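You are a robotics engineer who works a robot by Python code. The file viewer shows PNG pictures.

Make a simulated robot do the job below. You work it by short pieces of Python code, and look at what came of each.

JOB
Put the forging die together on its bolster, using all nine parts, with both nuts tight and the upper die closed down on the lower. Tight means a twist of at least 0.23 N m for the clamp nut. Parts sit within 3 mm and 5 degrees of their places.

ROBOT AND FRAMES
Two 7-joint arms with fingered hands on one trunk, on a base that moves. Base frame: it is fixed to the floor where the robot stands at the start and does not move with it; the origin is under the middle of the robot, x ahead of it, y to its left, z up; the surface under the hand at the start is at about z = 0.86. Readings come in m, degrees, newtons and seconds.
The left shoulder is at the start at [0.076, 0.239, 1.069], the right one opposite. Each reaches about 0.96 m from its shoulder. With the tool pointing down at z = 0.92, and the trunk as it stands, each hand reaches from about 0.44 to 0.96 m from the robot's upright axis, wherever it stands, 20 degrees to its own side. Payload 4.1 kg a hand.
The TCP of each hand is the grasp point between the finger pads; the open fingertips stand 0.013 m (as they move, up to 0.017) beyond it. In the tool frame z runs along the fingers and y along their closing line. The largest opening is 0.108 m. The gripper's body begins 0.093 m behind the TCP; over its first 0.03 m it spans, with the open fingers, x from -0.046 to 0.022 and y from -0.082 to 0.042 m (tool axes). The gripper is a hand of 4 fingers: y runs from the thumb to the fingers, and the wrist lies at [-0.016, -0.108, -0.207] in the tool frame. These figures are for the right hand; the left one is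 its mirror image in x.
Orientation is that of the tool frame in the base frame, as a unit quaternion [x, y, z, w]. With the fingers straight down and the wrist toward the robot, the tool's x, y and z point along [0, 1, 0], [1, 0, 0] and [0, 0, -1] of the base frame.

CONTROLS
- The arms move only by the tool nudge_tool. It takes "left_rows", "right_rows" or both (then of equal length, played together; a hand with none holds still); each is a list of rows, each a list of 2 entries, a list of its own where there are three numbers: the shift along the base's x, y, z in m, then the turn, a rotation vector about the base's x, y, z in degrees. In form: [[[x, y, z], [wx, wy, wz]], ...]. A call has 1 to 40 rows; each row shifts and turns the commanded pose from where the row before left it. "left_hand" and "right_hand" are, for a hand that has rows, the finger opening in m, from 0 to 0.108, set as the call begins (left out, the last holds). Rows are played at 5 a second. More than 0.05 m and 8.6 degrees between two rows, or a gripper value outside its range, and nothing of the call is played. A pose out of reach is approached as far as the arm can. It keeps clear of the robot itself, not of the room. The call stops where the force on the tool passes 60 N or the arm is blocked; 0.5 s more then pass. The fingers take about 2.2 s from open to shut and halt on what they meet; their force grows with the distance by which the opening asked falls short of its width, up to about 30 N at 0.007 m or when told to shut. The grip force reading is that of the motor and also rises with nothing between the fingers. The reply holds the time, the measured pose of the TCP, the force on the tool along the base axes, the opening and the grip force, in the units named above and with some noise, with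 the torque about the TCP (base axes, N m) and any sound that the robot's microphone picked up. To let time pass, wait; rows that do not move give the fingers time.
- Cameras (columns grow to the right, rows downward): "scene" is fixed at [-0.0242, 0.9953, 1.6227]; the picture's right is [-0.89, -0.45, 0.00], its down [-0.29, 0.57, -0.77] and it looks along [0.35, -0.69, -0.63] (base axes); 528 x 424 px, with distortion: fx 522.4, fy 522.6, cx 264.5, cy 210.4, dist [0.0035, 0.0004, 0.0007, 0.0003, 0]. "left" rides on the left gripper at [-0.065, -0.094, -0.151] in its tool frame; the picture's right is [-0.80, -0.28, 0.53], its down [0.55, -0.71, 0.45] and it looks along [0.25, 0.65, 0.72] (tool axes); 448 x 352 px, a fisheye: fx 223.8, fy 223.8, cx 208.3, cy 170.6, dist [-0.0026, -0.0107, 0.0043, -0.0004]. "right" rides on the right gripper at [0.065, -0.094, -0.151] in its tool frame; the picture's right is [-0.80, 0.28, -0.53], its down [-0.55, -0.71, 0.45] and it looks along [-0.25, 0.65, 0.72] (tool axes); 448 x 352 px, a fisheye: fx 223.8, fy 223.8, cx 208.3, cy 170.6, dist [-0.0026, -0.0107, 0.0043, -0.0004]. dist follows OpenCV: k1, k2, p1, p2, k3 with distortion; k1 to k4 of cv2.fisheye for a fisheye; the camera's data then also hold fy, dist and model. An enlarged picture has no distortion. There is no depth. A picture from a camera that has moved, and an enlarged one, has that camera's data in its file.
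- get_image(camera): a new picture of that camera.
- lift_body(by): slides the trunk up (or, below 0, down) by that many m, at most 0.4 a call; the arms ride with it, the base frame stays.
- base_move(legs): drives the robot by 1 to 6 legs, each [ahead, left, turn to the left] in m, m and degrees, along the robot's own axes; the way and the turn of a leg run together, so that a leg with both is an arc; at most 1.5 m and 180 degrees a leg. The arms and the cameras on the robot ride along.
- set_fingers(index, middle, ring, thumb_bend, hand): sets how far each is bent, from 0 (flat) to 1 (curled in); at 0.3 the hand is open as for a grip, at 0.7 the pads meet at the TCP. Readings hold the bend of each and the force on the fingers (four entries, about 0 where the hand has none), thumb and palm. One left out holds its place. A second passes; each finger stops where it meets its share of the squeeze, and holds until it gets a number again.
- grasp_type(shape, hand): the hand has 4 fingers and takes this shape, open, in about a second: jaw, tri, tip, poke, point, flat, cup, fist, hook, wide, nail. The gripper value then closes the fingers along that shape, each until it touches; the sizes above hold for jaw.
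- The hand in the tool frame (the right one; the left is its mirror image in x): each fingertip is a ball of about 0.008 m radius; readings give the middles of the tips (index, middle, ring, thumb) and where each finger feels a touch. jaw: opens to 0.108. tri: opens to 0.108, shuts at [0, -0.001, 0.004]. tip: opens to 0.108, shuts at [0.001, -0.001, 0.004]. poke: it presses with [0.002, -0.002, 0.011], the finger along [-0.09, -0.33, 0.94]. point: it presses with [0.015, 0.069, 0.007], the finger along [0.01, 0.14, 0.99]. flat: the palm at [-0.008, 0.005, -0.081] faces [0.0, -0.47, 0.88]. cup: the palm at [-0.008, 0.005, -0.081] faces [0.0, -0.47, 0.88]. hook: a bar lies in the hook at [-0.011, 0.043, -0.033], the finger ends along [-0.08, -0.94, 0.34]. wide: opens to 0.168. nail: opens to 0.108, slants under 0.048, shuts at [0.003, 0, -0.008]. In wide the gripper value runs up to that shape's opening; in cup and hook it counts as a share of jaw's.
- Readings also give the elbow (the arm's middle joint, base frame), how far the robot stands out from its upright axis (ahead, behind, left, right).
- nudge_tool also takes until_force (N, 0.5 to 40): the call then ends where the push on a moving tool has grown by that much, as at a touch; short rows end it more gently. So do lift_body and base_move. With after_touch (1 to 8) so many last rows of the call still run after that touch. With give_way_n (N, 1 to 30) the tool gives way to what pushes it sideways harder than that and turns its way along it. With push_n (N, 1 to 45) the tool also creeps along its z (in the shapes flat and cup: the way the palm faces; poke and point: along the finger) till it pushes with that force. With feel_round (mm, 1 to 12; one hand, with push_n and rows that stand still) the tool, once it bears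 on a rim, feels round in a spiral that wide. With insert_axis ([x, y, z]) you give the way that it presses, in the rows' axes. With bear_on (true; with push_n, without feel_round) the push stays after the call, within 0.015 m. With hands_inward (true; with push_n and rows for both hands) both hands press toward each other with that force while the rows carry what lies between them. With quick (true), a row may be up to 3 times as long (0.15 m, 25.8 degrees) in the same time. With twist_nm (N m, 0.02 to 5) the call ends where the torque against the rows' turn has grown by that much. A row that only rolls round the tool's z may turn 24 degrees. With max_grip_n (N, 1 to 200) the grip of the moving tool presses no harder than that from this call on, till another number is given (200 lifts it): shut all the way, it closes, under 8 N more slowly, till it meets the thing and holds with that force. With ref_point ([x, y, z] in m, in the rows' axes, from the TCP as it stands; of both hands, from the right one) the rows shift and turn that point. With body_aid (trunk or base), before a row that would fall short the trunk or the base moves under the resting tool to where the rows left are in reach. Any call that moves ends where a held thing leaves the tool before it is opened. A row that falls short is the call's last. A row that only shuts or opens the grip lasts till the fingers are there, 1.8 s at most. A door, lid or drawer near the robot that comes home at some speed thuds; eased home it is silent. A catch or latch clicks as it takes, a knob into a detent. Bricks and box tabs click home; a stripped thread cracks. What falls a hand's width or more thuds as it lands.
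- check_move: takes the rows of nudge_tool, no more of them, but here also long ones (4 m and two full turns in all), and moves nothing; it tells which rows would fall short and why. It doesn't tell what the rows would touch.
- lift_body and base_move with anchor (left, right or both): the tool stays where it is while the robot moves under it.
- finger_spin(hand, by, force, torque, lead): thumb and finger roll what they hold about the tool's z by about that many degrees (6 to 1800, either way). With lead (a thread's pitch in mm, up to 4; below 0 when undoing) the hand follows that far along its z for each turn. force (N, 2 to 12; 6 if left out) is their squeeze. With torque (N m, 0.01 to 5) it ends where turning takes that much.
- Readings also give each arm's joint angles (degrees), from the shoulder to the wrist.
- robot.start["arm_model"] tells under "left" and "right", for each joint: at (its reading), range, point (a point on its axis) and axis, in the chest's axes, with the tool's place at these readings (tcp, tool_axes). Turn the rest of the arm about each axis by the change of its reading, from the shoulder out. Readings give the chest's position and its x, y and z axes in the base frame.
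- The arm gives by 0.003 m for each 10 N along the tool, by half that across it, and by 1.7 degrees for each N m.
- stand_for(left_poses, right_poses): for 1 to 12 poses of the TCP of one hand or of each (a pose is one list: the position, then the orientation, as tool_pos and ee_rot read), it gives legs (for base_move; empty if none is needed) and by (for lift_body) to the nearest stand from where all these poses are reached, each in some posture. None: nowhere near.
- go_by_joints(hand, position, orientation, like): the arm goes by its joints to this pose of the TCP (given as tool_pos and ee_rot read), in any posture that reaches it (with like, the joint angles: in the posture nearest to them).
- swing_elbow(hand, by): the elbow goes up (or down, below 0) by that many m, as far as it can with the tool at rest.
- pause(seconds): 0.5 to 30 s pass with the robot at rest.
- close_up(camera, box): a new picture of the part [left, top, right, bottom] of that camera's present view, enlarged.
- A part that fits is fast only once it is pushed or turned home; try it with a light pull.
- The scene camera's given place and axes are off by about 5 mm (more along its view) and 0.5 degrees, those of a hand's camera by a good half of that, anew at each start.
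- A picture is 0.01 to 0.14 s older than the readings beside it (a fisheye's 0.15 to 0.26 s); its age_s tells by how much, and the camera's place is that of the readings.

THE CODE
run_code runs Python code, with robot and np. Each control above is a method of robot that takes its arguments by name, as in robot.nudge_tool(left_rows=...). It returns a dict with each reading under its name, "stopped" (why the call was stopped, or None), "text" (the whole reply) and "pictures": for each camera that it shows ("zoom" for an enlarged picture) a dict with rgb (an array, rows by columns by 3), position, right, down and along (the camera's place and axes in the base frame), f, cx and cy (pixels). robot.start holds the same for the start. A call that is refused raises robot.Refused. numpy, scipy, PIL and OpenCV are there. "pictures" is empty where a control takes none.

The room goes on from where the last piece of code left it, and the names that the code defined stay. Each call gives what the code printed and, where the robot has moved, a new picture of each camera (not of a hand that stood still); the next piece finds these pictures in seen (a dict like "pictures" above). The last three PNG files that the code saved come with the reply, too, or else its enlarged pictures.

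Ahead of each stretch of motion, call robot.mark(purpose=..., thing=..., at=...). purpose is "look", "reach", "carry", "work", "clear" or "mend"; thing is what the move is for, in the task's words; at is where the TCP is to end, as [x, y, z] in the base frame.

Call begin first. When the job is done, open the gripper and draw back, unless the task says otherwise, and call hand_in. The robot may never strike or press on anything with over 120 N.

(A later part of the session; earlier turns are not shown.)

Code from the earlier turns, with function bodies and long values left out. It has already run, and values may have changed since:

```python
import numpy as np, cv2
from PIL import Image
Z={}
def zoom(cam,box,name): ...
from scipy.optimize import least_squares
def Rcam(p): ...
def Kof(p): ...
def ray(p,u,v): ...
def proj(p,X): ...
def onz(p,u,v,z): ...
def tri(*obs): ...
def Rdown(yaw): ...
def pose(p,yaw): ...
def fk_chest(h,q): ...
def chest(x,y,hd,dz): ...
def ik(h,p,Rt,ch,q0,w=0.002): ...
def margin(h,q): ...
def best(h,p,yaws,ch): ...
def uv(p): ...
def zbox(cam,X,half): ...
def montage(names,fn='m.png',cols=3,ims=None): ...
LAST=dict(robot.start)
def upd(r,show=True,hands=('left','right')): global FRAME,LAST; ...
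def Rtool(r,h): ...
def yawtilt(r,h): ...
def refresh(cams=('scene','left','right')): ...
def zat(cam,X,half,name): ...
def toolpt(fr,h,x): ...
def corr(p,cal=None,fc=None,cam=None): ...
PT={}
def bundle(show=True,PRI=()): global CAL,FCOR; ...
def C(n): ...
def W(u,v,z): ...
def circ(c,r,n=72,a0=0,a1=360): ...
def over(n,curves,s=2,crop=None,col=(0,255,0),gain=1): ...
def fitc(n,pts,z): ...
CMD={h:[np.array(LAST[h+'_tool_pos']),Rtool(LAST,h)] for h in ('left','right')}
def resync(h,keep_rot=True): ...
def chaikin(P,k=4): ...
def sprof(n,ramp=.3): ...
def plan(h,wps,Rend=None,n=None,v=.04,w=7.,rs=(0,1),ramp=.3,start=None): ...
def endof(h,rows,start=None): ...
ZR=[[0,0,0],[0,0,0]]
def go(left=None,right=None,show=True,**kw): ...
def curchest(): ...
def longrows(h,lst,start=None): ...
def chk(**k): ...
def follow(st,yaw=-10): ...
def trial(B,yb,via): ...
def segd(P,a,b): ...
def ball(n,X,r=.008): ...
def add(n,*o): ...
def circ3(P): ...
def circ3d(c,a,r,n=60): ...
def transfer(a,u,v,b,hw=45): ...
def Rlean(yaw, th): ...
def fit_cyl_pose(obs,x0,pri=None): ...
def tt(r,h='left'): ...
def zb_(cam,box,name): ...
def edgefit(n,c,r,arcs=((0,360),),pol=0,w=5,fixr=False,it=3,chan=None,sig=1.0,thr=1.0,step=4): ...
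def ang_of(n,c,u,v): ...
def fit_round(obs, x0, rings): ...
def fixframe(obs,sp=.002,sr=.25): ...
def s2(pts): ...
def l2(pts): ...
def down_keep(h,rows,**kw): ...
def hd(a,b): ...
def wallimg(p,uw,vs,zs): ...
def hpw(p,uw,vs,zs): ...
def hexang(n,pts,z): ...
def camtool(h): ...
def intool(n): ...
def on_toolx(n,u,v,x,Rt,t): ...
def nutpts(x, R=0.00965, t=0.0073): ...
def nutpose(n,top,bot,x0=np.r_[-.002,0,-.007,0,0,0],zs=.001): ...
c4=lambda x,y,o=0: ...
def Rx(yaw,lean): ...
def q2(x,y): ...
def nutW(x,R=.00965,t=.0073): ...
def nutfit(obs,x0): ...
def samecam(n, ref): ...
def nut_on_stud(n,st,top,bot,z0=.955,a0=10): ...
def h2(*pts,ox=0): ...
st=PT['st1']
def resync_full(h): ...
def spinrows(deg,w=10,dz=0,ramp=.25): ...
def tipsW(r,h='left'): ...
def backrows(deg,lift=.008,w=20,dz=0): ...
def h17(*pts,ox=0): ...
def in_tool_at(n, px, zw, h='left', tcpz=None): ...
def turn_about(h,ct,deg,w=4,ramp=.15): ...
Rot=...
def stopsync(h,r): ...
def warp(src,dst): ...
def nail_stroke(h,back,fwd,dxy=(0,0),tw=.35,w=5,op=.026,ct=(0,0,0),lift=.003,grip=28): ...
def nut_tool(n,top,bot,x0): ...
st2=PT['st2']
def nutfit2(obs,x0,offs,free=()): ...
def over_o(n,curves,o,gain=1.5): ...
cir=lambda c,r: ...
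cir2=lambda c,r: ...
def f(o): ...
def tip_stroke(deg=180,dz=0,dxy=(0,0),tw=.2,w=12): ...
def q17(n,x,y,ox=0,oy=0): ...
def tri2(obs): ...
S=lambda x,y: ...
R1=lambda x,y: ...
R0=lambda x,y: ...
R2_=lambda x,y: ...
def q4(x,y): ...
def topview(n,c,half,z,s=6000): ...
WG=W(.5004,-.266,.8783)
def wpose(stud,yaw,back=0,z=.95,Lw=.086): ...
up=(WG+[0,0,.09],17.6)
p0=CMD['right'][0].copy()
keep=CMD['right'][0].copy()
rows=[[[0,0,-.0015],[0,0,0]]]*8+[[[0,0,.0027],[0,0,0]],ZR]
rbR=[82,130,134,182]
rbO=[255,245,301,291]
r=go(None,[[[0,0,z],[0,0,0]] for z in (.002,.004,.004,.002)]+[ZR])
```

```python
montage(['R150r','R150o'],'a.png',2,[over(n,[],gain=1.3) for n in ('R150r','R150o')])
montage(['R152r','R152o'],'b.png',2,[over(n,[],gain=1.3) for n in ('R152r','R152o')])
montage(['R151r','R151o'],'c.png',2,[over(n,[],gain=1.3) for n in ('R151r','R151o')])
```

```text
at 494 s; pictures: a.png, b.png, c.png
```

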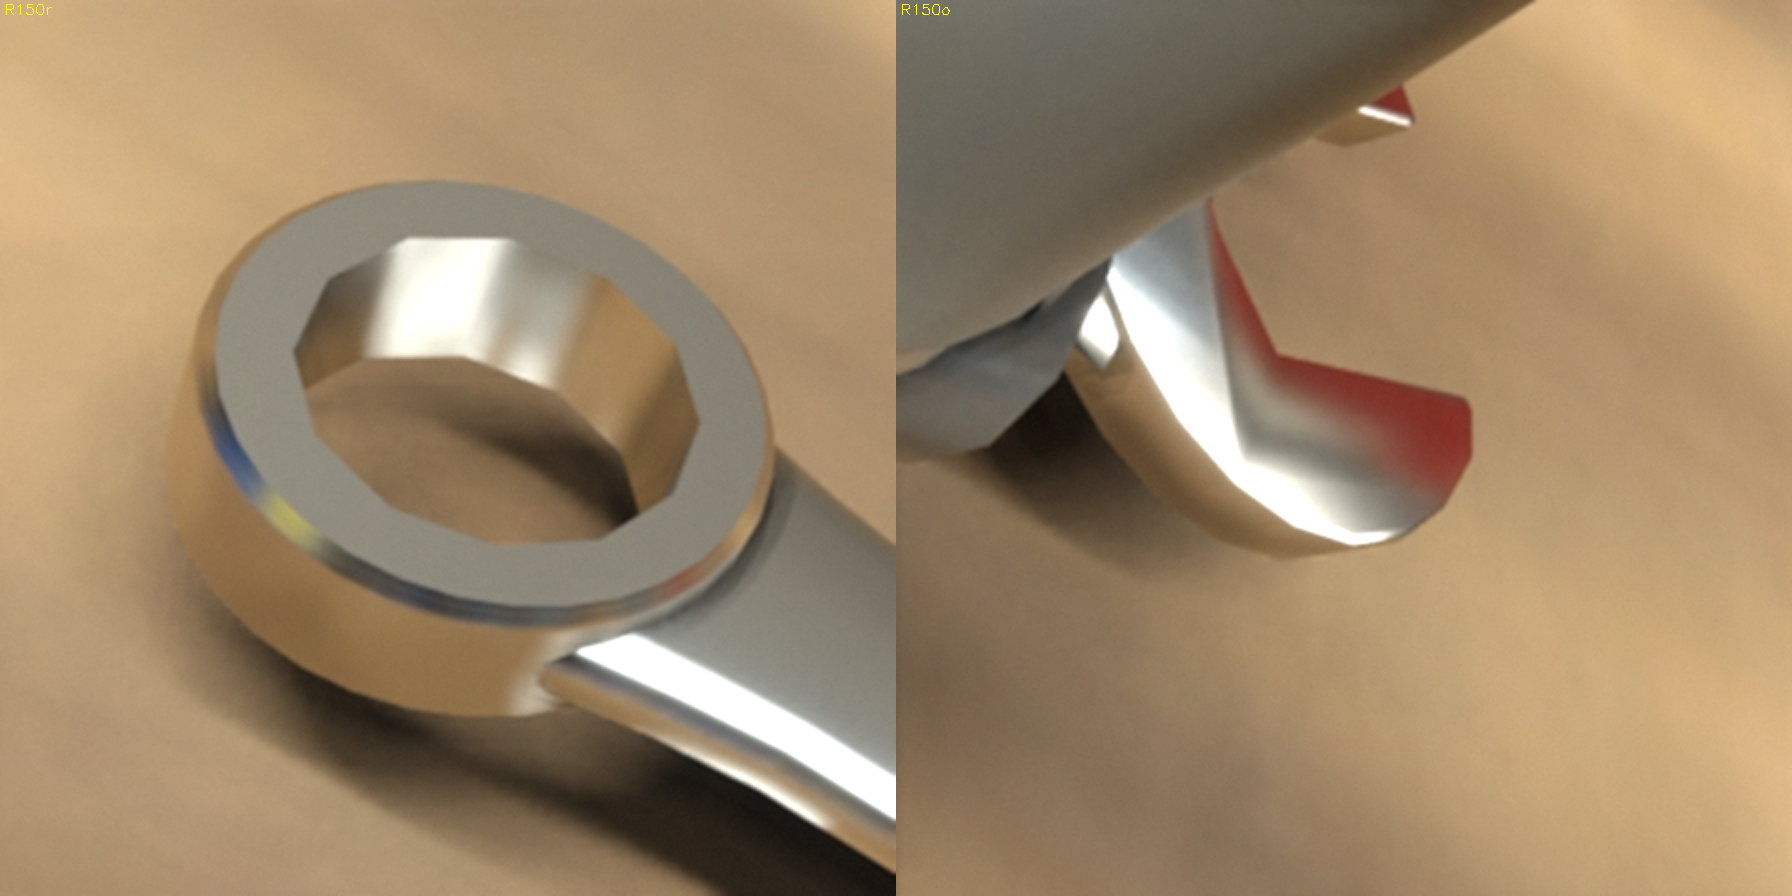

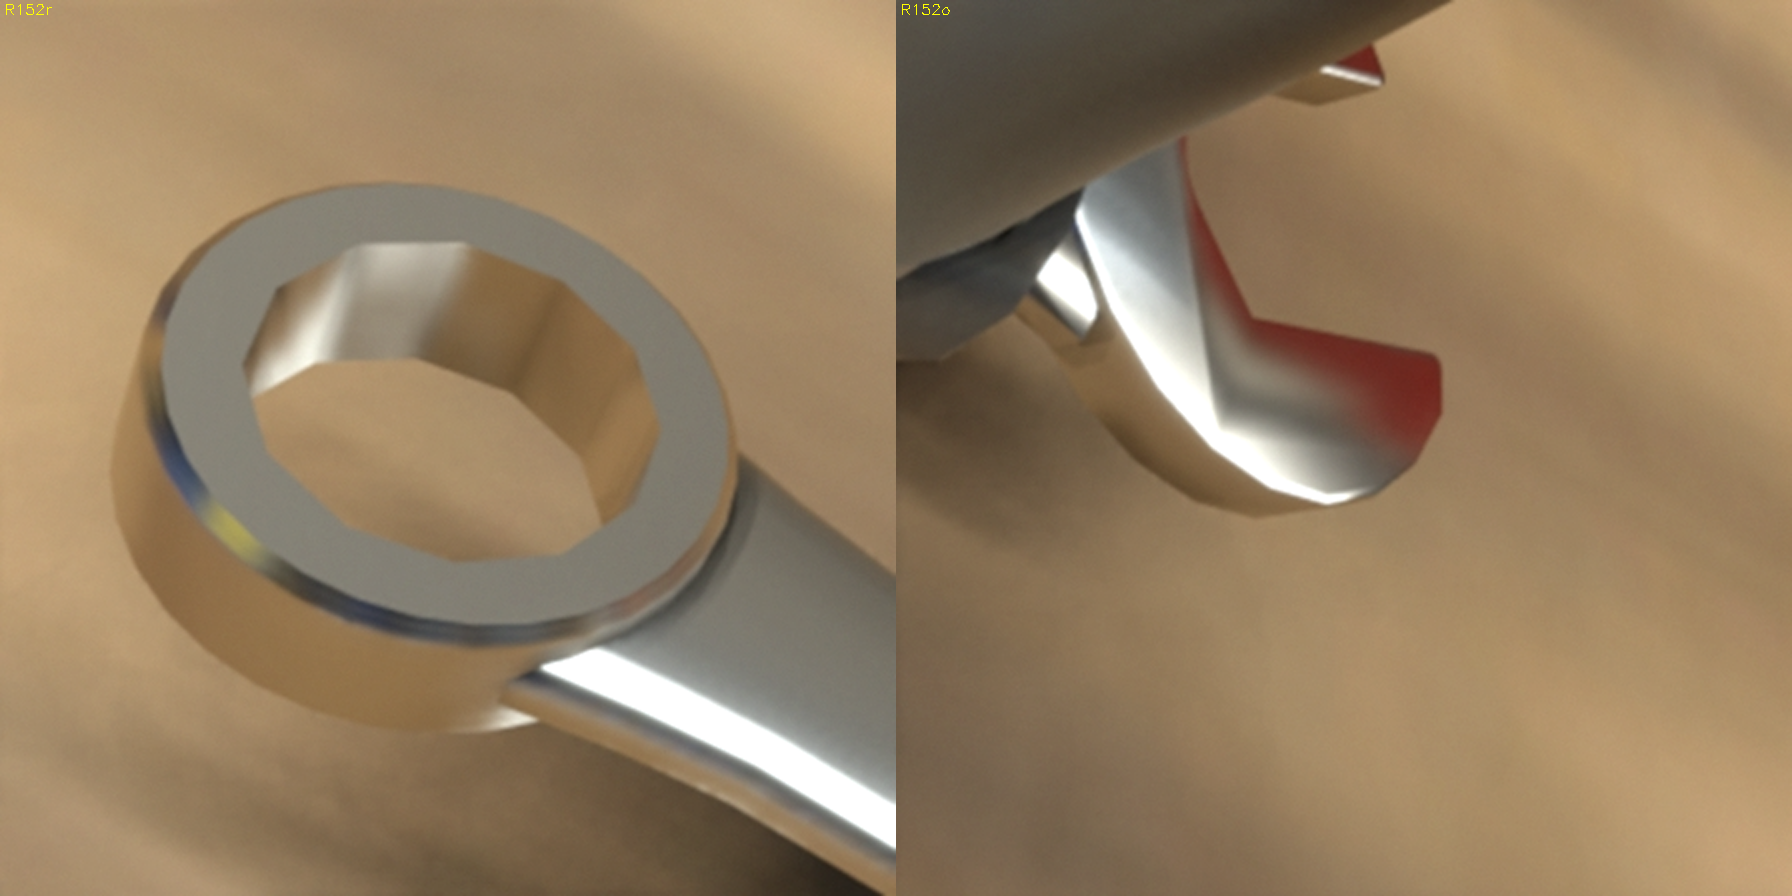

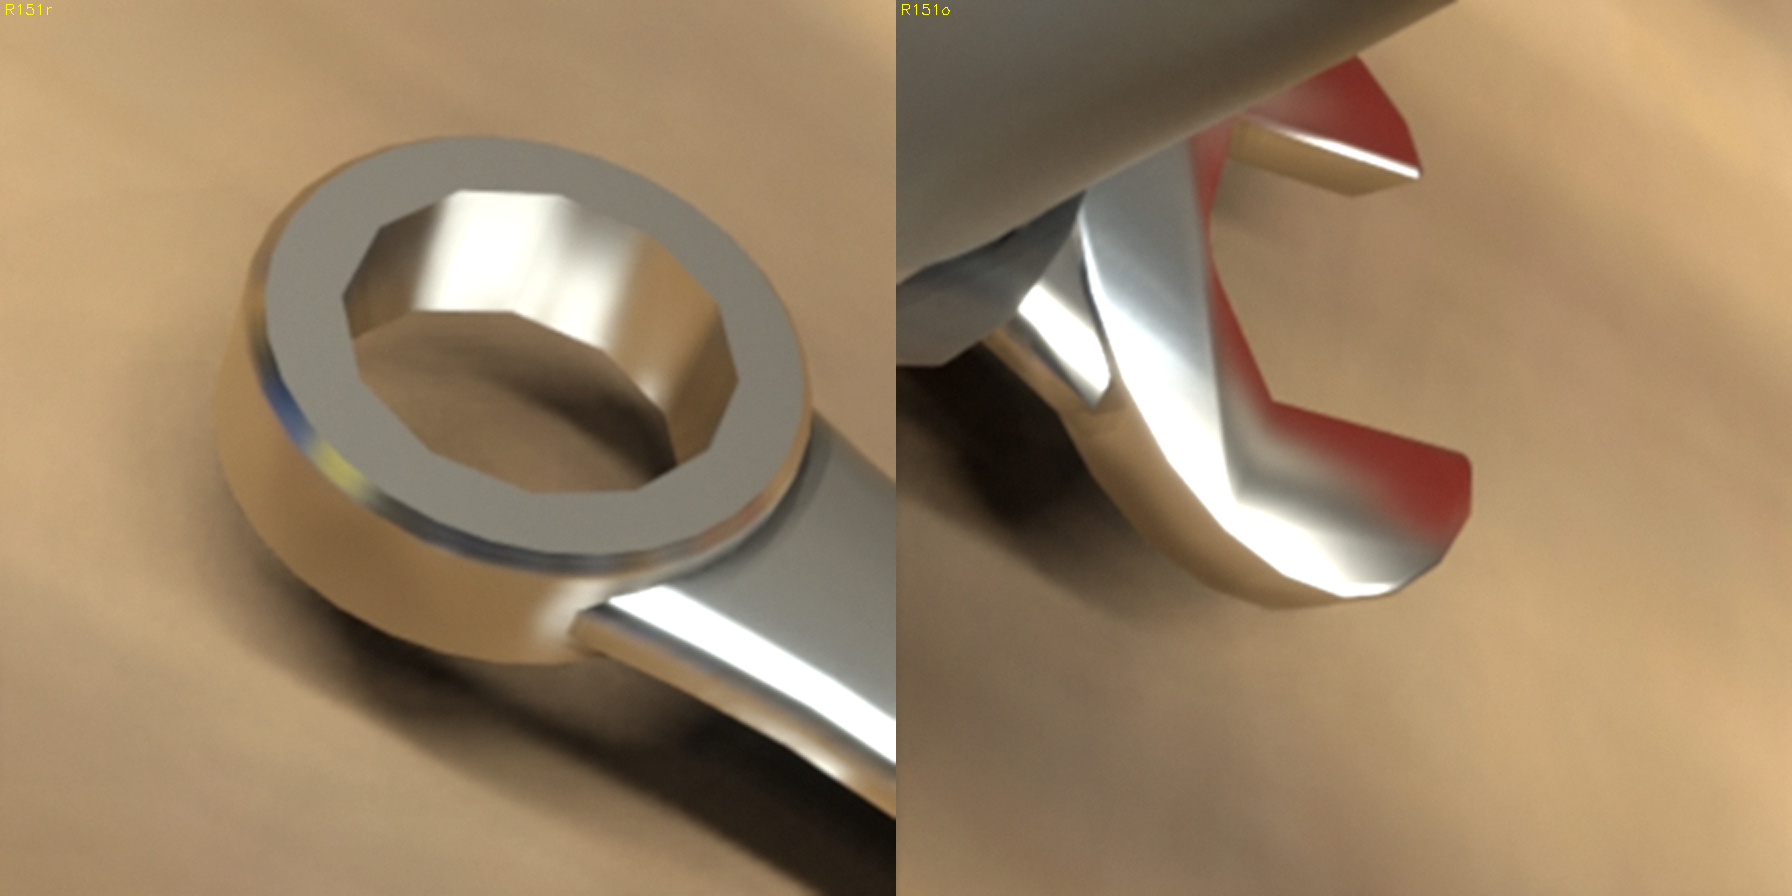

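```python
F151={'r':dict(A=(458,191),B=(560,195),C=(656,233),D=(718,303),E=(739,381),F=(708,448),G=(636,490),H=(533,492),I=(432,451),J=(362,381),K=(342,298),L=(380,228)),
      'o':dict(ft=(1420,177),fr=(1230,118),nr=(1273,401),nt=(1467,457),th=(1210,240))}
Rt151=Rx(17.45,2.3); tz=.8780
def bp(n,px,zw,Rt,tz):
    o,d=ray(intool(n),*px); ow,dw=Rt.apply(o),Rt.apply(d); return ow+dw*(zw-tz-ow[2])/dw[2]
WM={}
for k,px in F151['r'].items(): WM[k]=bp('R151r',h2(px)[0],.8804,Rt151,tz)
for k,px in F151['o'].items(): WM[k]=bp('R151o',h2(px,ox=896)[0],.8788,Rt151,tz)
def below(n,px,Xtop):
    o,d=ray(intool(n),*px); ow,dw=Rt151.apply(o),Rt151.apply(d); t=np.dot(Xtop[:2]-ow[:2],dw[:2])/np.dot(dw[:2],dw[:2]); X=ow+dw*t; return np.r_[Xtop[:2],X[2]]
WM['fb']=below('R151o',h2((1352,197),ox=896)[0],WM['ft'])
for k,px in dict(A=(412,311),B=(513,312),C=(603,351)).items(): WM[k+'b']=below('R151r',h2(px)[0],WM[k])
rc=np.mean([WM[k] for k in 'ABCDEFGHIJKL'],0); print('ring radii',[round(1000*np.linalg.norm(WM[k]-rc),2) for k in 'ABCDEFGHIJKL'])
print('thick head',WM['ft'][2]-WM['fb'][2],'ring',[WM[k][2]-WM[k+'b'][2] for k in 'ABC'])
d1=WM['ft']-WM['fr']; d2=WM['nt']-WM['nr']; ang=[np.degrees(np.arctan2(d[1],d[0])) for d in (d1,d2)]; print('jaw dirs',ang,np.linalg.norm(d1),np.linalg.norm(d2))
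ja=np.radians(np.mean(ang)); ex=np.array([np.cos(ja),np.sin(ja),0]); ey=np.array([-np.sin(ja),np.cos(ja),0])
for k in ('ft','fr','nr','nt','th'): print(k,np.round(1000*np.array([WM[k]@ex,WM[k]@ey]),2))
hd_=(WM['th']-rc); print('handle dir',np.degrees(np.arctan2(hd_[1],hd_[0])),np.linalg.norm(hd_[:2]))
```

```text
ring radii [np.float64(9.91), np.float64(9.81), np.float64(10.07), np.float64(9.83), np.float64(9.9), np.float64(9.83), np.float64(9.86), np.float64(9.79), np.float64(9.74), np.float64(9.83), np.float64(9.89), np.float64(9.89)]
thick head 0.00609909792762614 ring [np.float64(0.011742238861761067), np.float64(0.011613631822543574), np.float64(0.012079368623692244)]
jaw dirs [np.float64(-58.956088329798625), np.float64(-60.04358363582387)] 0.018794960885566807 0.018331792112633336
ft [ 97.28 -11.52]
fr [ 78.49 -11.69]
nr [ 79.5  -29.14]
nt [ 97.83 -29.31]
th [ 75.24 -20.18]
handle dir -75.26258594558705 0.17686205748373232
at 494 s; pictures: none, as the robot has not moved
```

```python
Oc=.087*ex-.0204*ey+[0,0,WM['ft'][2]-.003]; Bw=np.array([ex,ey,[0,0,1]])
WL={k:Bw@(v-Oc) for k,v in WM.items()}
def wpnp(nr,pr,no,po,ox=896,x0=None):
    R0=Rt151.inv()*Rot.from_matrix(Bw.T); t0=Rt151.inv().apply(Oc)
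    def f(x):
        R=Rot.from_rotvec(x[3:])*R0; t=t0+x[:3]; res=[]
        for n,pp,o in ((nr,pr,0),(no,po,ox)):
            for k,px in pp.items(): res.append(proj(intool(n),R.apply(WL[k])+t)-h2(px,ox=o)[0])
        return np.concatenate(res)
    s=least_squares(f,np.zeros(6),x_scale=[.001]*3+[.02]*3,loss='soft_l1'); x=s.x
    print('in tool: d origin mm',(x[:3]*1000).round(1),'d rot deg',np.degrees(x[3:]).round(2),'rms',np.sqrt(np.mean(s.fun**2)).round(2))
    return Rot.from_rotvec(x[3:])*R0,t0+x[:3]
Rw,tw=wpnp('R152r',dict(A=(358,243),B=(466,243),C=(566,281),D=(637,353),E=(662,432),F=(635,505),G=(562,553),H=(455,562),I=(347,527),J=(266,452),K=(243,364),L=(277,288),Ab=(314,362),Bb=(415,358),Cb=(511,391)),
           'R152o',dict(ft=(1384,82),fb=(1315,105),nr=(1253,318),nt=(1437,356)))
print(tw)
def hand_for(center,dir_deg,tilt=0):
    # tool pose that puts the jaw's centre at center, level, opening along dir_deg
    Rwrl=Rot.from_euler('z',dir_deg,degrees=True)*Rot.from_euler('y',tilt,degrees=True); Rt=Rwrl*Rw.inv(); return np.array(center)-Rt.apply(tw),Rt
p,Rt_=hand_for(np.r_[st[:2],.946],30.2-180); print(p,Rt_.as_matrix())
pc=C('S148n1')
for n,s_,ox,stud,top,bot in (('S148n1',st,0,(384,456),[(309,430),(429,428),(503,488),(458,556),(337,558),(262,498)],[(258,573),(334,633),(454,630),(497,565)]),('S148n2',st2,898,(1281,468),[(1199,431),(1330,429),(1410,503),(1360,581),(1227,584),(1144,510)],[(1141,587),(1224,661),(1353,657),(1405,580)])):
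    d=q17(n,*stud,ox)-proj(C(n),s_); print(n,d,nut_on_stud(n,s_,[q17(n,*q,ox)-d for q in top],[q17(n,*q,ox)-d for q in bot],z0=.95,a0=30))
```

```text
in tool: d origin mm [1.  5.8 2. ] d rot deg [-0.48  1.22 -3.94] rms 1.07
[-0.0884  0.0055  0.0042]
[0.3619 0.1477 0.9484] [[ 0.9735  0.2283 -0.0109]
 [ 0.2278 -0.973  -0.0359]
 [-0.0188  0.0324 -0.9993]]
S148n1 [-1.0244 -0.0594] (np.float64(0.9504413037242231), np.float64(30.156437933862993), array([ 0.1,  2.7, -0.7,  1.5, -0.3,  1.2,  0. , -0.8,  0.6,  0.5,  1.1,  0.3,  0.1, -1.1, -1.1, -0.8, -1.4, -1.5, -0.7, -1.3, -1.9, -0.4]))
S148n2 [1.2316 0.55  ] (np.float64(0.9504462237838522), np.float64(29.58135263338169), array([ 0.3,  2.2, -0.1,  1. , -0. , -0.1, -0.5, -0.4,  0. ,  0.3,  2.1,  0.8,  0.6, -0.4, -1.7, -0.8, -0.3, -0.9, -1. , -1.2, -0.7, -0.2]))
at 494 s; pictures: none, as the robot has not moved
```

```python
A1=30.2; e1=np.array([np.cos(np.radians(A1)),np.sin(np.radians(A1)),0])
ph,Rh=hand_for(np.r_[st[:2],.951]+.029*e1,A1-180); print(ph)
p0=CMD['right'][0].copy()
rows=plan('right',[p0+[0,0,.06],[.47,.06,.985],ph+[.02,0,.03],ph],Rh,w=6,v=.025,rs=(.08,.85))+[ZR]
c=chk(right_rows=rows); print(len(rows),c)
def wlook(tag,stud):
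    refresh(); zb_('right',rbR,f'R{tag}r'); zb_('right',rbO,f'R{tag}o'); zb_('right',[262,245,326,309],f'R{tag}w'); zat('scene',stud-[0,0,.006]+.012*e1,11,f'S{tag}'); zat('left',stud-[0,0,.006]+.012*e1,11,f'L{tag}')
if c==['every row is in reach']:
    r=go(None,rows); tt(r,'right')
    wlook('153',st)
    montage(['R153r','R153o'],'a.png',2,[over(n,[],gain=1.3) for n in ('R153r','R153o')])
    montage(['R153w','S153','L153'],'b.png',3)
```

```text
[0.387  0.1623 0.9534]
34 ['every row is in reach']
t 501.9 stopped: None frame 153
   ["right joints allow a turn about the tool's z of: [220.0, -140.0]"]
  right [0.3851 0.1613 0.9514] yaw/tilt [-77.    -0.8   -2.05] F [-0.1, 0.0, -2.3] M [0.01, 0.0, -0.04] open 0.0121 grip 25.8 ff [11.5, 11.5, 0.1, 0.0, 23.1, 0.0]
   cmd [0.387  0.1623 0.9534] meas-cmd mm [-1.9 -1.  -2. ] rot [ 0.    0.17 -0.21] elbow [0.2906, -0.0323, 1.2901] q [119.5, 34.9, -111.2, 87.2, -70.6, 100.7, -28.7]
   tips [[0.0095, 0.0132, 0.004], [-0.0112, 0.0132, 0.0039], [-0.0262, -0.0051, -0.0708], [-0.0004, -0.0152, 0.0022]] touch [[0.0108, 0.008, 0.0043], [-0.0113, 0.0084, 0.0043], None, [-0.0001, -0.0096, 0.0022]] meanF None
at 502 s; pictures: scene, right, a.png, b.png
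```

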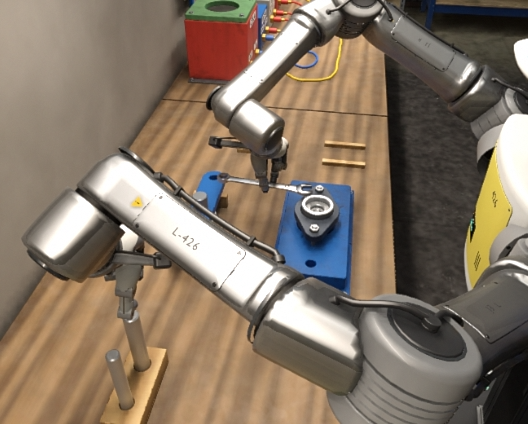

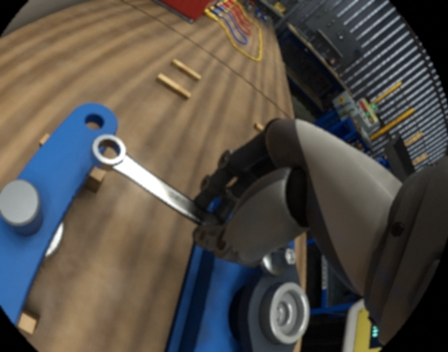

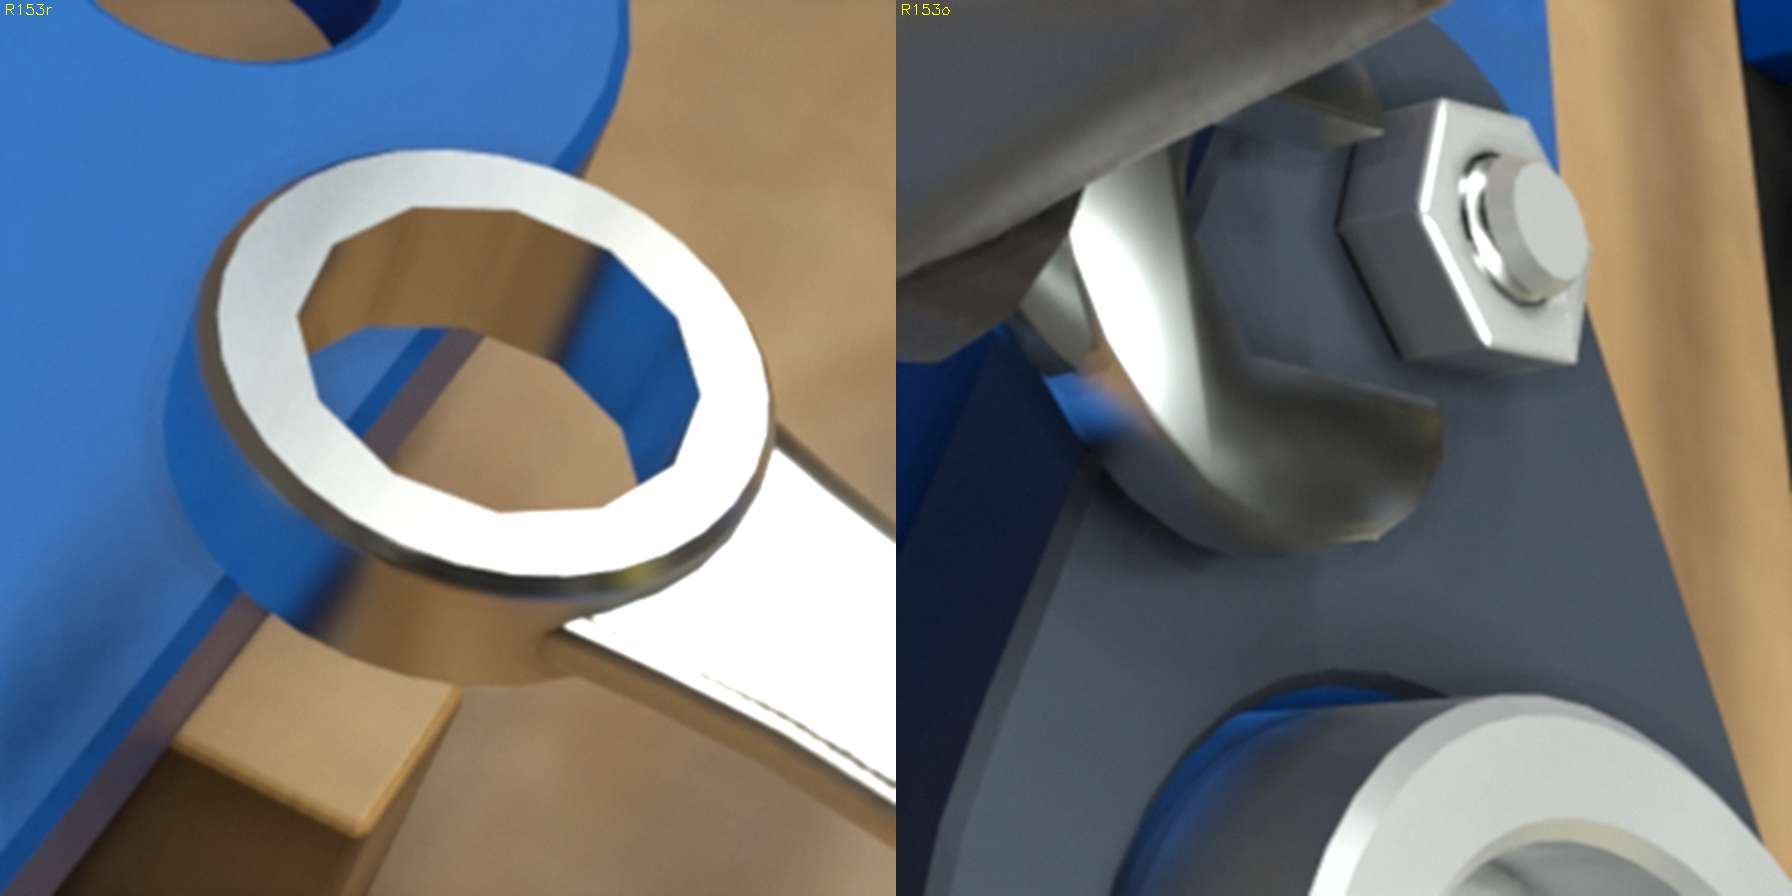

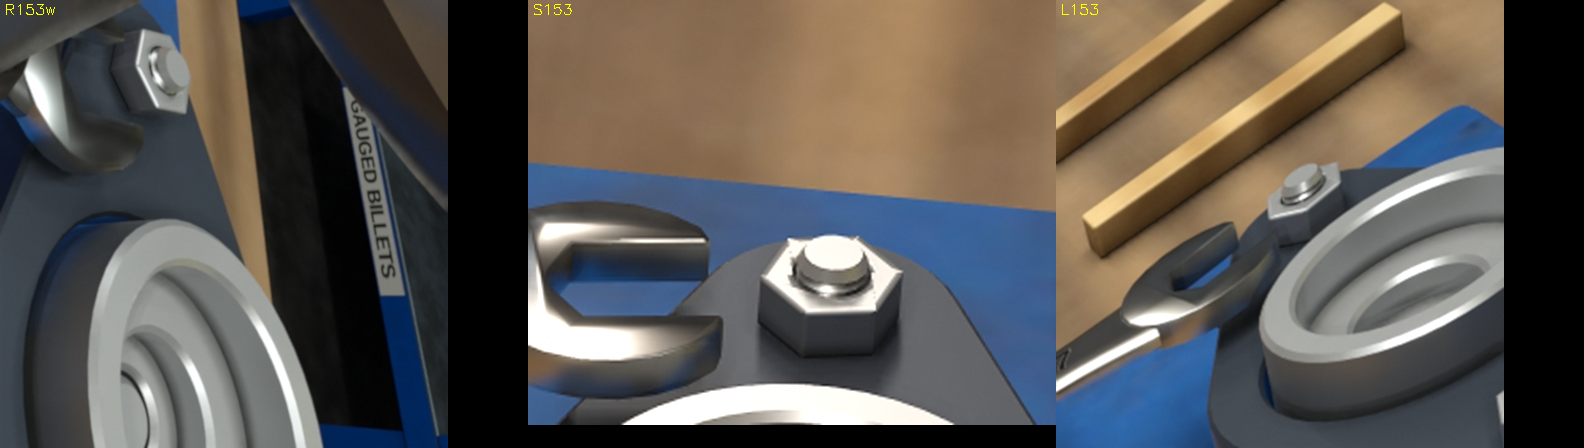

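```python
def shifted(n,X,px):
    # camera n, shifted sideways so that X projects to px; returns shift
    p=C(n); o,d=ray(p,*px); d=d/np.linalg.norm(d); return (X-o)-d*np.dot(X-o,d)
def wfit(views,init):
    # views: list of (name, shift, {key:px})
    Cs={}
    for n,sh,_ in views: p=dict(C(n)); p['position']=np.array(p['position'])+sh; Cs[n]=p
    R0,t0=init
    def f(x):
        R=Rot.from_rotvec(x[3:])*R0; t=t0+x[:3]; res=[]
        for n,sh,pp in views:
            w=.35 if n.endswith('r') else 1
            for k,px in pp.items(): res.append(w*(proj(Cs[n],R.apply(WL[k])+t)-np.array(px)))
        return np.concatenate(res)
    s=least_squares(f,np.zeros(6),x_scale=[.001]*3+[.02]*3,loss='soft_l1'); x=s.x; R=Rot.from_rotvec(x[3:])*R0
    print('fit rms',np.sqrt(np.mean(s.fun**2)).round(2),'tail',s.fun[-18:].round(1)); return R,t0+x[:3]
def H2(d,ox=0): return {k:h2(v,ox=ox)[0] for k,v in d.items()}
def wreport(R,t,stud,A):
    e=np.array([np.cos(np.radians(A)),np.sin(np.radians(A)),0]); l=np.array([-e[1],e[0],0]); d=t-stud
    print('back %.1f  lateral %.1f mm  centre z %.4f'%(d@e*1000,d@l*1000,t[2]),' yaw/pitch/roll',((R.as_euler('ZYX',degrees=True)-[A-180,0,0]+180)%360-180).round(2))
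pr=dict(A=(413,208),B=(515,211),C=(611,250),D=(678,317),E=(700,397),F=(673,465),G=(604,508),H=(500,514),I=(394,472),J=(319,399),K=(297,316),L=(333,245),Ab=(370,326),Bb=(466,328),Cb=(556,364))
po=dict(ft=(1384,130),fb=(1318,148),nr=(1253,357),nt=(1437,404))
Rw,tw=wpnp('R153r',pr,'R153o',po)
shR=shifted('R153o',st,h2((1548,223),ox=896)[0]); shS=shifted('S153',st,(304,252)); print(shR,shS)
Rt=Rtool(LAST,'right'); init=(Rt*Rw,np.array(LAST['right_tool_pos'])+Rt.apply(tw)); wreport(*init,st,A1)
Rf,tf=wfit([('R153r',shR,H2(pr)),('R153o',shR,H2(po,896)),('S153',shS,dict(ft=(179,241),fb=(179,280),nt=(193,317),fr=(43,243),nr=(37,317)))],init); wreport(Rf,tf,st,A1)
```

```text
in tool: d origin mm [0.7 3.  2. ] d rot deg [ 0.97  0.82 -1.75] rms 0.87
[ 0.0005 -0.0012  0.0007] [-0.0002 -0.     -0.0001]
back 27.6  lateral 3.2 mm  centre z 0.9492  yaw/pitch/roll [-2.42 -0.12 -1.55]
fit rms 3.3 tail [ 0.3  0.7 -0.6  0.9 -2.6 -0.9  0.   0.5  1.  -0.1 -1.  -2.5  2.1 -1.2 -0.4  0.7 22.2  0.2]
back 27.1  lateral 4.5 mm  centre z 0.9511  yaw/pitch/roll [-2.82 -0.66 -1.8 ]
at 502 s; pictures: none, as the robot has not moved
```

```python
Rf,tf=wfit([('R153r',shR,H2(pr)),('R153o',shR,H2(po,896)),('S153',shS,dict(ft=(179,241),fb=(179,280),nt=(193,317),fr=(43,243)))],init); wreport(Rf,tf,st,A1)
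def wmove(Rf,tf,center,dirdeg,n=4,frac=1.):
    Rd=Rot.from_euler('z',dirdeg,degrees=True); dR=Rot.from_rotvec((Rd*Rf.inv()).as_rotvec()*frac)
    p0,R0=CMD['right']; v=R0.apply(tw); newp=p0+(center-tf)+v-dR.apply(v)
    return plan('right',[newp],dR*R0,n=n)
rows=wmove(Rf,tf,np.r_[st[:2],.9466]+.0225*e1,A1-180,n=5)+[ZR]; print(np.sum([r_[0] for r_ in rows],0),np.sum([r_[1] for r_ in rows],0))
robot.mark(purpose='work',thing='first clamp nut',at=wpose(st,-75).tolist())
r=go(None,rows,until_force=3); tt(r,'right')
wlook('154',st)
montage(['R154r','R154o'],'a.png',2,[over(n,[],gain=1.3) for n in ('R154r','R154o')])
Image.fromarray(over('S154',[])).save('b.png')
```

```text
fit rms 0.81 tail [ 0.4  0.5  0.3  0.6 -0.6  0.7 -2.2 -0.8  0.1  0.4  1.6  0.  -0.5 -2.4  3.  -0.9  0.2  0.7]
back 27.0  lateral 4.5 mm  centre z 0.9510  yaw/pitch/roll [-2.71 -0.53 -1.73]
[-0.0029 -0.002  -0.003 ] [-1.2621 -1.2992  2.7183]
t 503.6 stopped: None frame 154
   ["right joints allow a turn about the tool's z of: [220.0, -140.0]"]
  right [0.3829 0.1579 0.9499] yaw/tilt [-74.23   0.47  -3.4 ] F [0.2, 0.3, -1.0] M [0.01, -0.02, -0.03] open 0.0121 grip 25.7 ff [10.7, 10.8, 0.0, 0.0, 21.4, 0.0]
   cmd [0.384  0.1602 0.9503] meas-cmd mm [-1.1 -2.3 -0.4] rot [-0.09  0.32 -0.13] elbow [0.2853, -0.0272, 1.2964] q [120.0, 34.7, -111.3, 89.3, -72.5, 100.2, -28.9]
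   tips [[0.0095, 0.0132, 0.004], [-0.0112, 0.0132, 0.0039], [-0.0262, -0.0051, -0.0708], [-0.0004, -0.0152, 0.0022]] touch [[0.0104, 0.0088, 0.0034], [-0.0106, 0.0088, 0.0031], None, [-0.0002, -0.0103, 0.0032]] meanF None
at 504 s; pictures: scene, a.png, b.png
```

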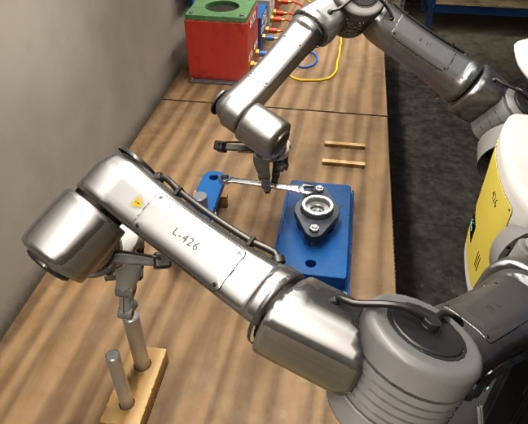

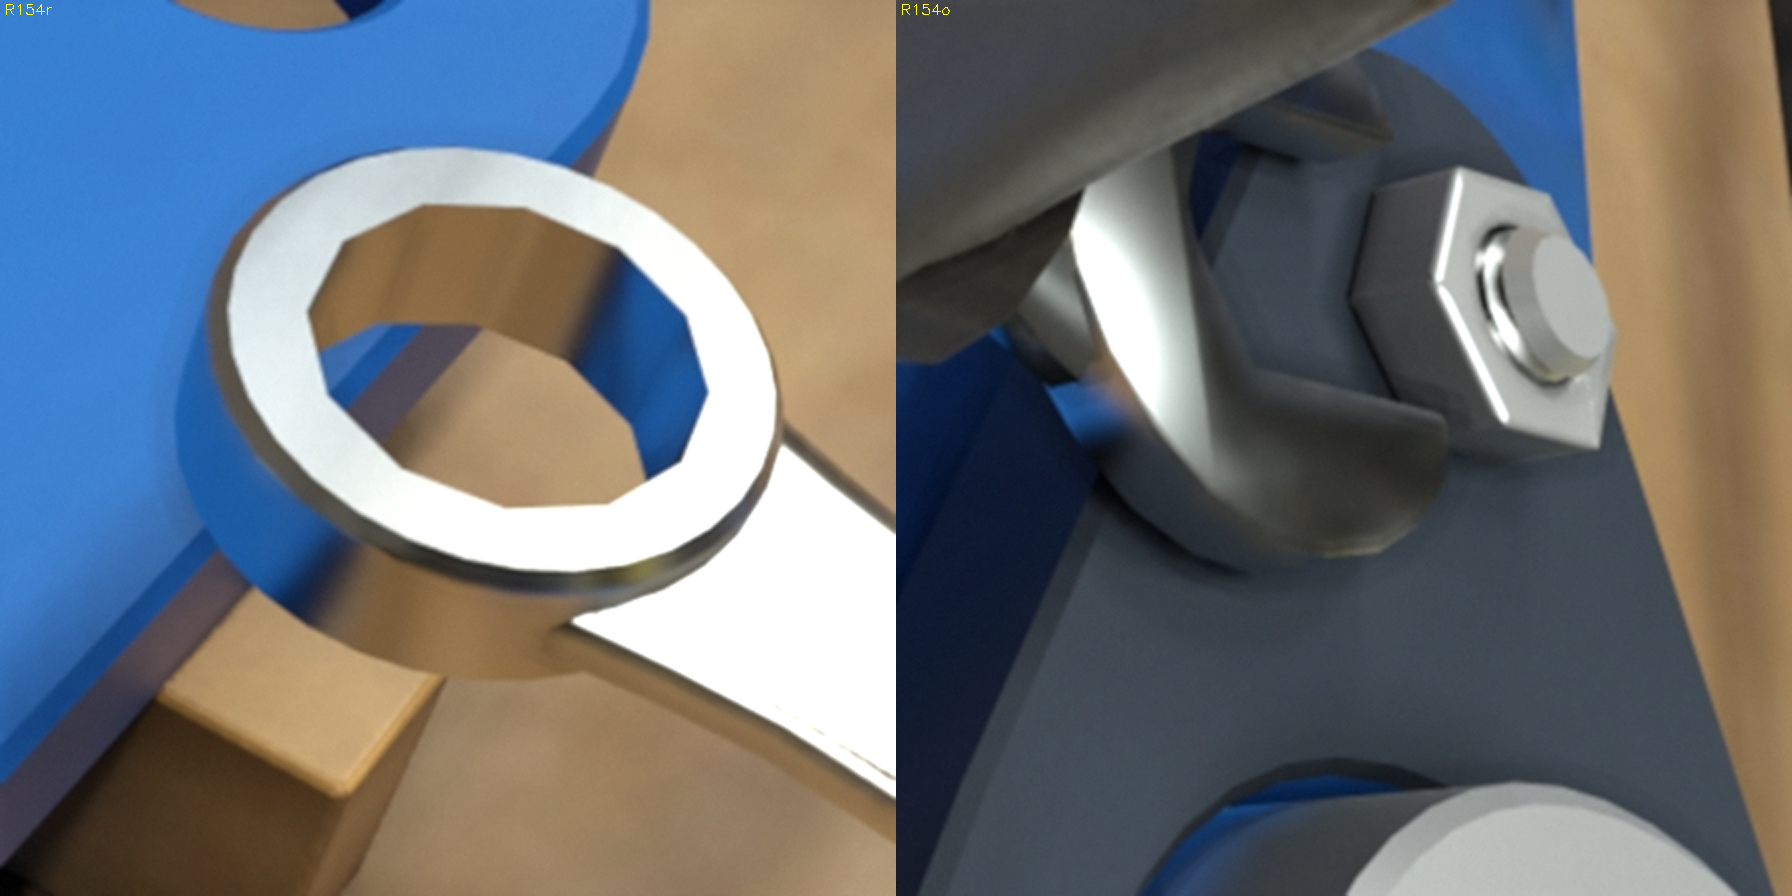

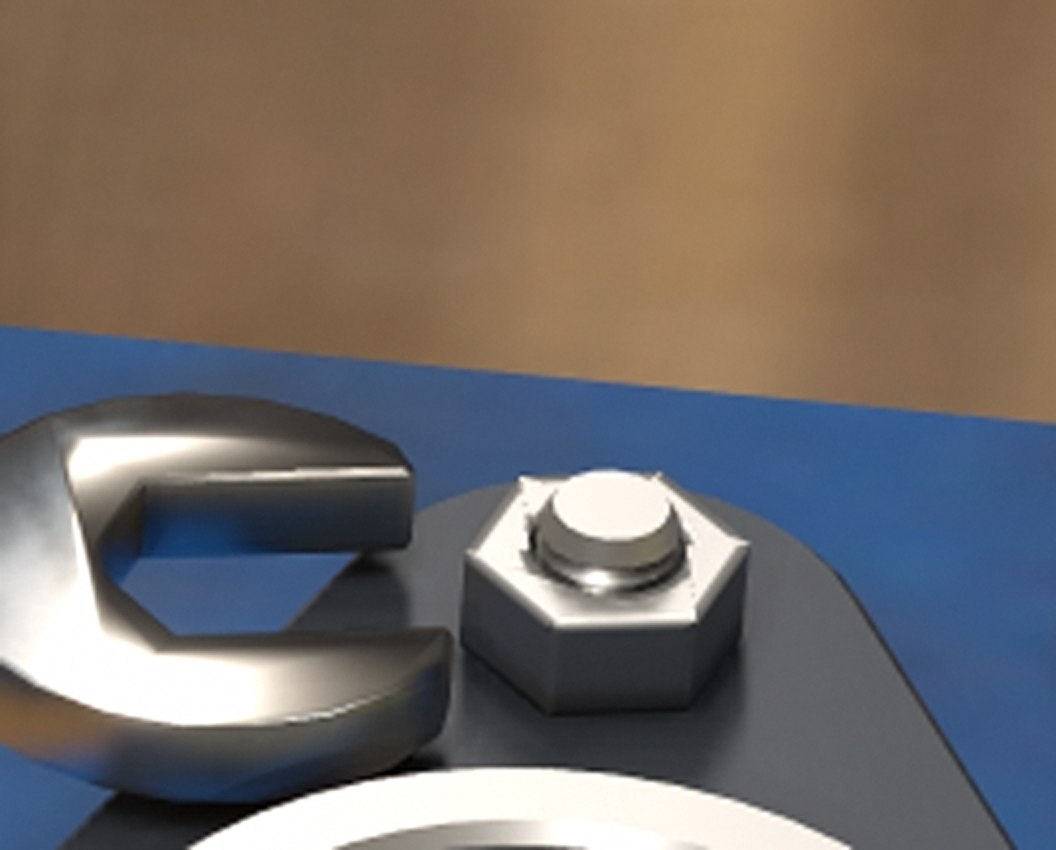

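```python
pr=dict(A=(423,205),B=(524,208),C=(620,247),D=(686,314),E=(708,393),F=(681,461),G=(611,503),H=(507,508),I=(403,468),J=(329,395),K=(307,313),L=(343,242),Ab=(380,323),Bb=(477,325),Cb=(566,361))
po=dict(ft=(1392,138),fb=(1326,162),nr=(1256,368),nt=(1441,416))
Rw,tw=wpnp('R154r',pr,'R154o',po)
shR=shifted('R154o',st,h2((1570,297),ox=896)[0]); shS=shifted('S154',st,h2((611,505))[0])
Rt=Rtool(LAST,'right'); init=(Rt*Rw,np.array(LAST['right_tool_pos'])+Rt.apply(tw))
Rf,tf=wfit([('R154r',shR,H2(pr)),('R154o',shR,H2(po,896)),('S154',shS,H2(dict(ft=(412,472),fb=(410,549),nt=(447,630),fr=(143,484),nr=(178,634))))],init); wreport(Rf,tf,st,A1)
```

```text
in tool: d origin mm [0.6 2.3 1.6] d rot deg [ 0.76  0.56 -1.29] rms 0.85
fit rms 1.47 tail [-0.9  2.2 -2.2 -1.1  0.1  0.2  0.6  0.5 -3.8  0.3 -5.9 -2.6  0.6 -0.6 -5.2 -0.9  0.6  0.6]
back 23.1  lateral 0.3 mm  centre z 0.9482  yaw/pitch/roll [0.15 0.52 0.2 ]
at 504 s; pictures: none, as the robot has not moved
```

```python
l1=np.array([-e1[1],e1[0],0])
first=-.002*e1-.0003*l1+[0,0,-.0016]
rows=[[list(map(float,first/2)),[0,0,0]]]*2+[[list(map(float,-.002*e1)),[0,0,0]]]*9+[[list(map(float,-.001*e1)),[0,0,0]]]*2+[ZR]
keep=endof('right',rows)
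r=go(None,rows,until_force=4); tt(r,'right')
r=robot.pause(seconds=.5); upd(r,hands=('right',)); tt(r,'right')
wlook('156',st)
montage(['R156o','S156'],'a.png',2,[cv2.resize(np.clip(Z[n]['rgb']*1.2,0,255).astype(np.uint8),None,fx=1.7,fy=1.7,interpolation=cv2.INTER_CUBIC) for n in ('R156o','S156')])
```

```text
t 506.9 stopped: None frame 155
   ["right joints allow a turn about the tool's z of: [210.0, -140.0]"]
  right [0.3642 0.1473 0.9481] yaw/tilt [-74.23   0.47  -3.4 ] F [-1.4, 0.6, -2.2] M [0.02, -0.03, -0.04] open 0.0129 grip 25.6 ff [11.8, 10.8, 0.0, 0.0, 22.9, 0.0]
   cmd [0.3652 0.1489 0.9487] meas-cmd mm [-1.  -1.6 -0.6] rot [-0.09  0.32 -0.13] elbow [0.2853, -0.04, 1.2987] q [120.4, 36.4, -111.0, 94.0, -72.2, 99.8, -25.8]
   tips [[0.0088, 0.0119, 0.0045], [-0.0099, 0.0117, 0.0043], [-0.0262, -0.0051, -0.0708], [-0.0001, -0.017, 0.0024]] touch [[0.0093, 0.0068, 0.0032], [-0.0103, 0.0064, 0.002], None, [-0.0004, -0.0106, 0.0034]] meanF None
t 507.4 stopped: None frame 156
  right [0.3642 0.1473 0.9481] yaw/tilt [-74.23   0.47  -3.4 ] F [0.4, 0.7, -1.0] M [-0.04, 0.0, -0.04] open 0.0129 grip 25.9 ff [11.8, 10.8, 0.0, 0.0, 22.8, 0.0]
   tips [[0.0088, 0.0119, 0.0045], [-0.0099, 0.0117, 0.0043], [-0.0262, -0.0051, -0.0708], [-0.0001, -0.017, 0.0024]] touch [[0.0091, 0.0068, 0.0034], [-0.0098, 0.0066, 0.0032], None, [-0.0001, -0.0113, 0.0028]] meanF [-0.13, 0.05, -1.71]
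at 507 s; pictures: scene, right, a.png
```

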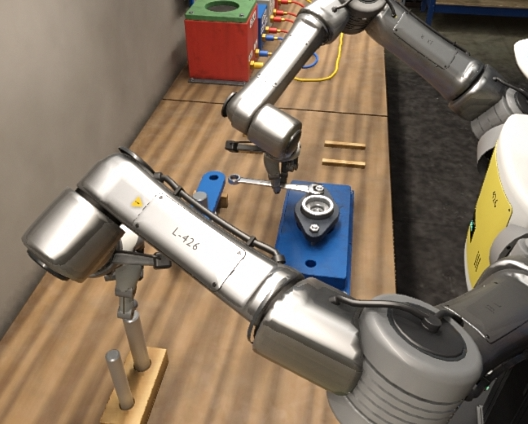

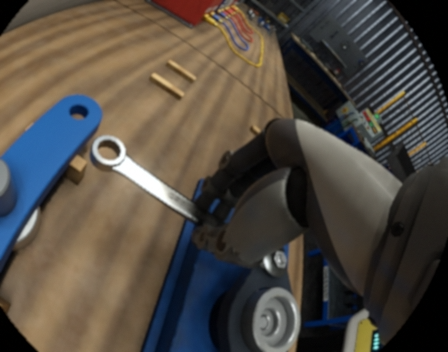

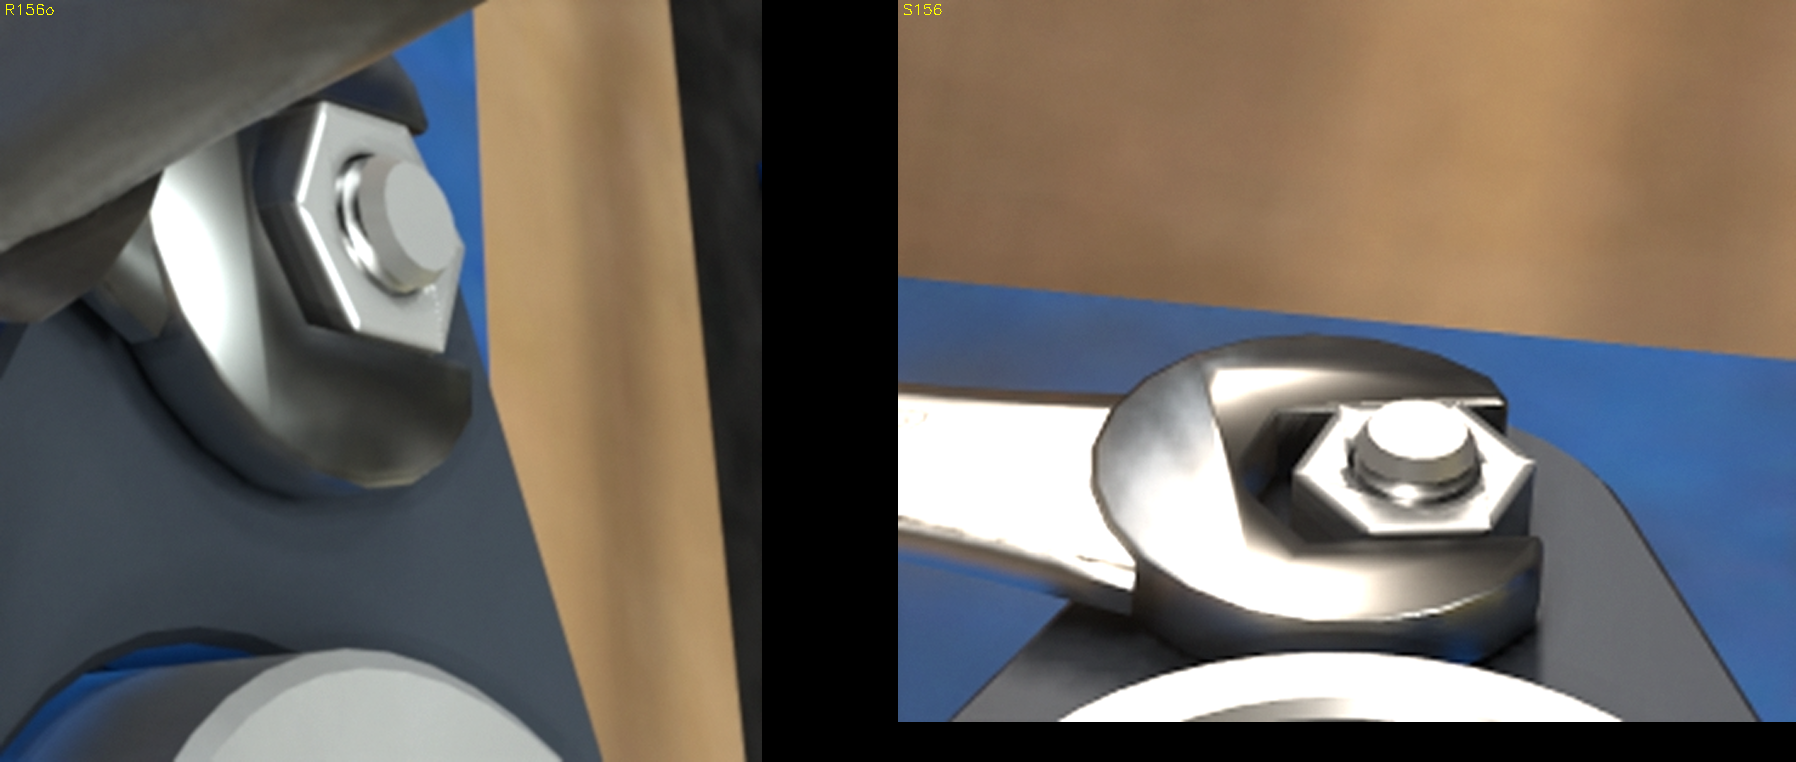

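```python
def nut_torque(r,ct,h='right'):
    Rt=Rtool(r,h); arm=-Rt.apply(ct); F=np.array(r.get(h+'_mean force') or r[h+'_wrist_force']); M=np.array(r[h+'_moment'])
    T=M[2]+arm[0]*F[1]-arm[1]*F[0]; print('   torque about stud %.3f (force part %.3f, Mz %.2f)'%(T,T-M[2],M[2]),F); return T
ct=tw+Rw.apply([.002,0,0])
nut_torque(LAST,ct)
rows=turn_about('right',ct,-14,w=.45,ramp=.03); print(len(rows))
y0=yawtilt(LAST,'right')[0]
r=go(None,rows,until_force=3); stopsync('right',r); tt(r,'right'); nut_torque(r,ct); print('turned',yawtilt(r,'right')[0]-y0)
wlook('157',st)
montage(['R157o','S157'],'a.png',2,[cv2.resize(np.clip(Z[n]['rgb']*1.2,0,255).astype(np.uint8),None,fx=1.7,fy=1.7,interpolation=cv2.INTER_CUBIC) for n in ('R157o','S157')])
```

```text
torque about stud -0.032 (force part 0.008, Mz -0.04) [-0.13  0.05 -1.71]
32
t 510.3 stopped: stopped in row 12 (right hand): the force on the tool changed by as much as was asked; the commanded pose now lies on the row's line, as far along as the tool got frame 157
   ["right joints allow a turn about the tool's z of: [210.0, -140.0]", "stopped in row 12 (right hand): the force on the tool changed by as much as was asked; the commanded pose now lies on the row's line, as far along as the tool got"]
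  right [0.3663 0.1419 0.9479] yaw/tilt [-78.37   0.02  -3.57] F [-0.5, 2.7, -1.1] M [0.01, -0.01, 0.04] open 0.0135 grip 25.9 ff [9.8, 10.0, 0.0, 0.0, 21.6, 0.1]
   cmd [0.3692 0.1272 0.9487] meas-cmd mm [-2.9 14.7 -0.8] rot [-0.16  0.55  9.71] elbow [0.2853, -0.04, 1.2987] q [120.3, 36.3, -112.5, 92.7, -70.1, 100.1, -23.9]
   tips [[0.0088, 0.0119, 0.0045], [-0.0098, 0.0127, 0.0035], [-0.0262, -0.0051, -0.0708], [-0.0001, -0.017, 0.0024]] touch [[0.0092, 0.0068, 0.0029], [-0.0103, 0.0072, 0.0029], None, [0.0005, -0.0104, 0.0034]] meanF None
   torque about stud 0.289 (force part 0.249, Mz 0.04) [-0.5  2.7 -1.1]
turned -4.140000000000001
at 510 s; pictures: scene, right, a.png
```

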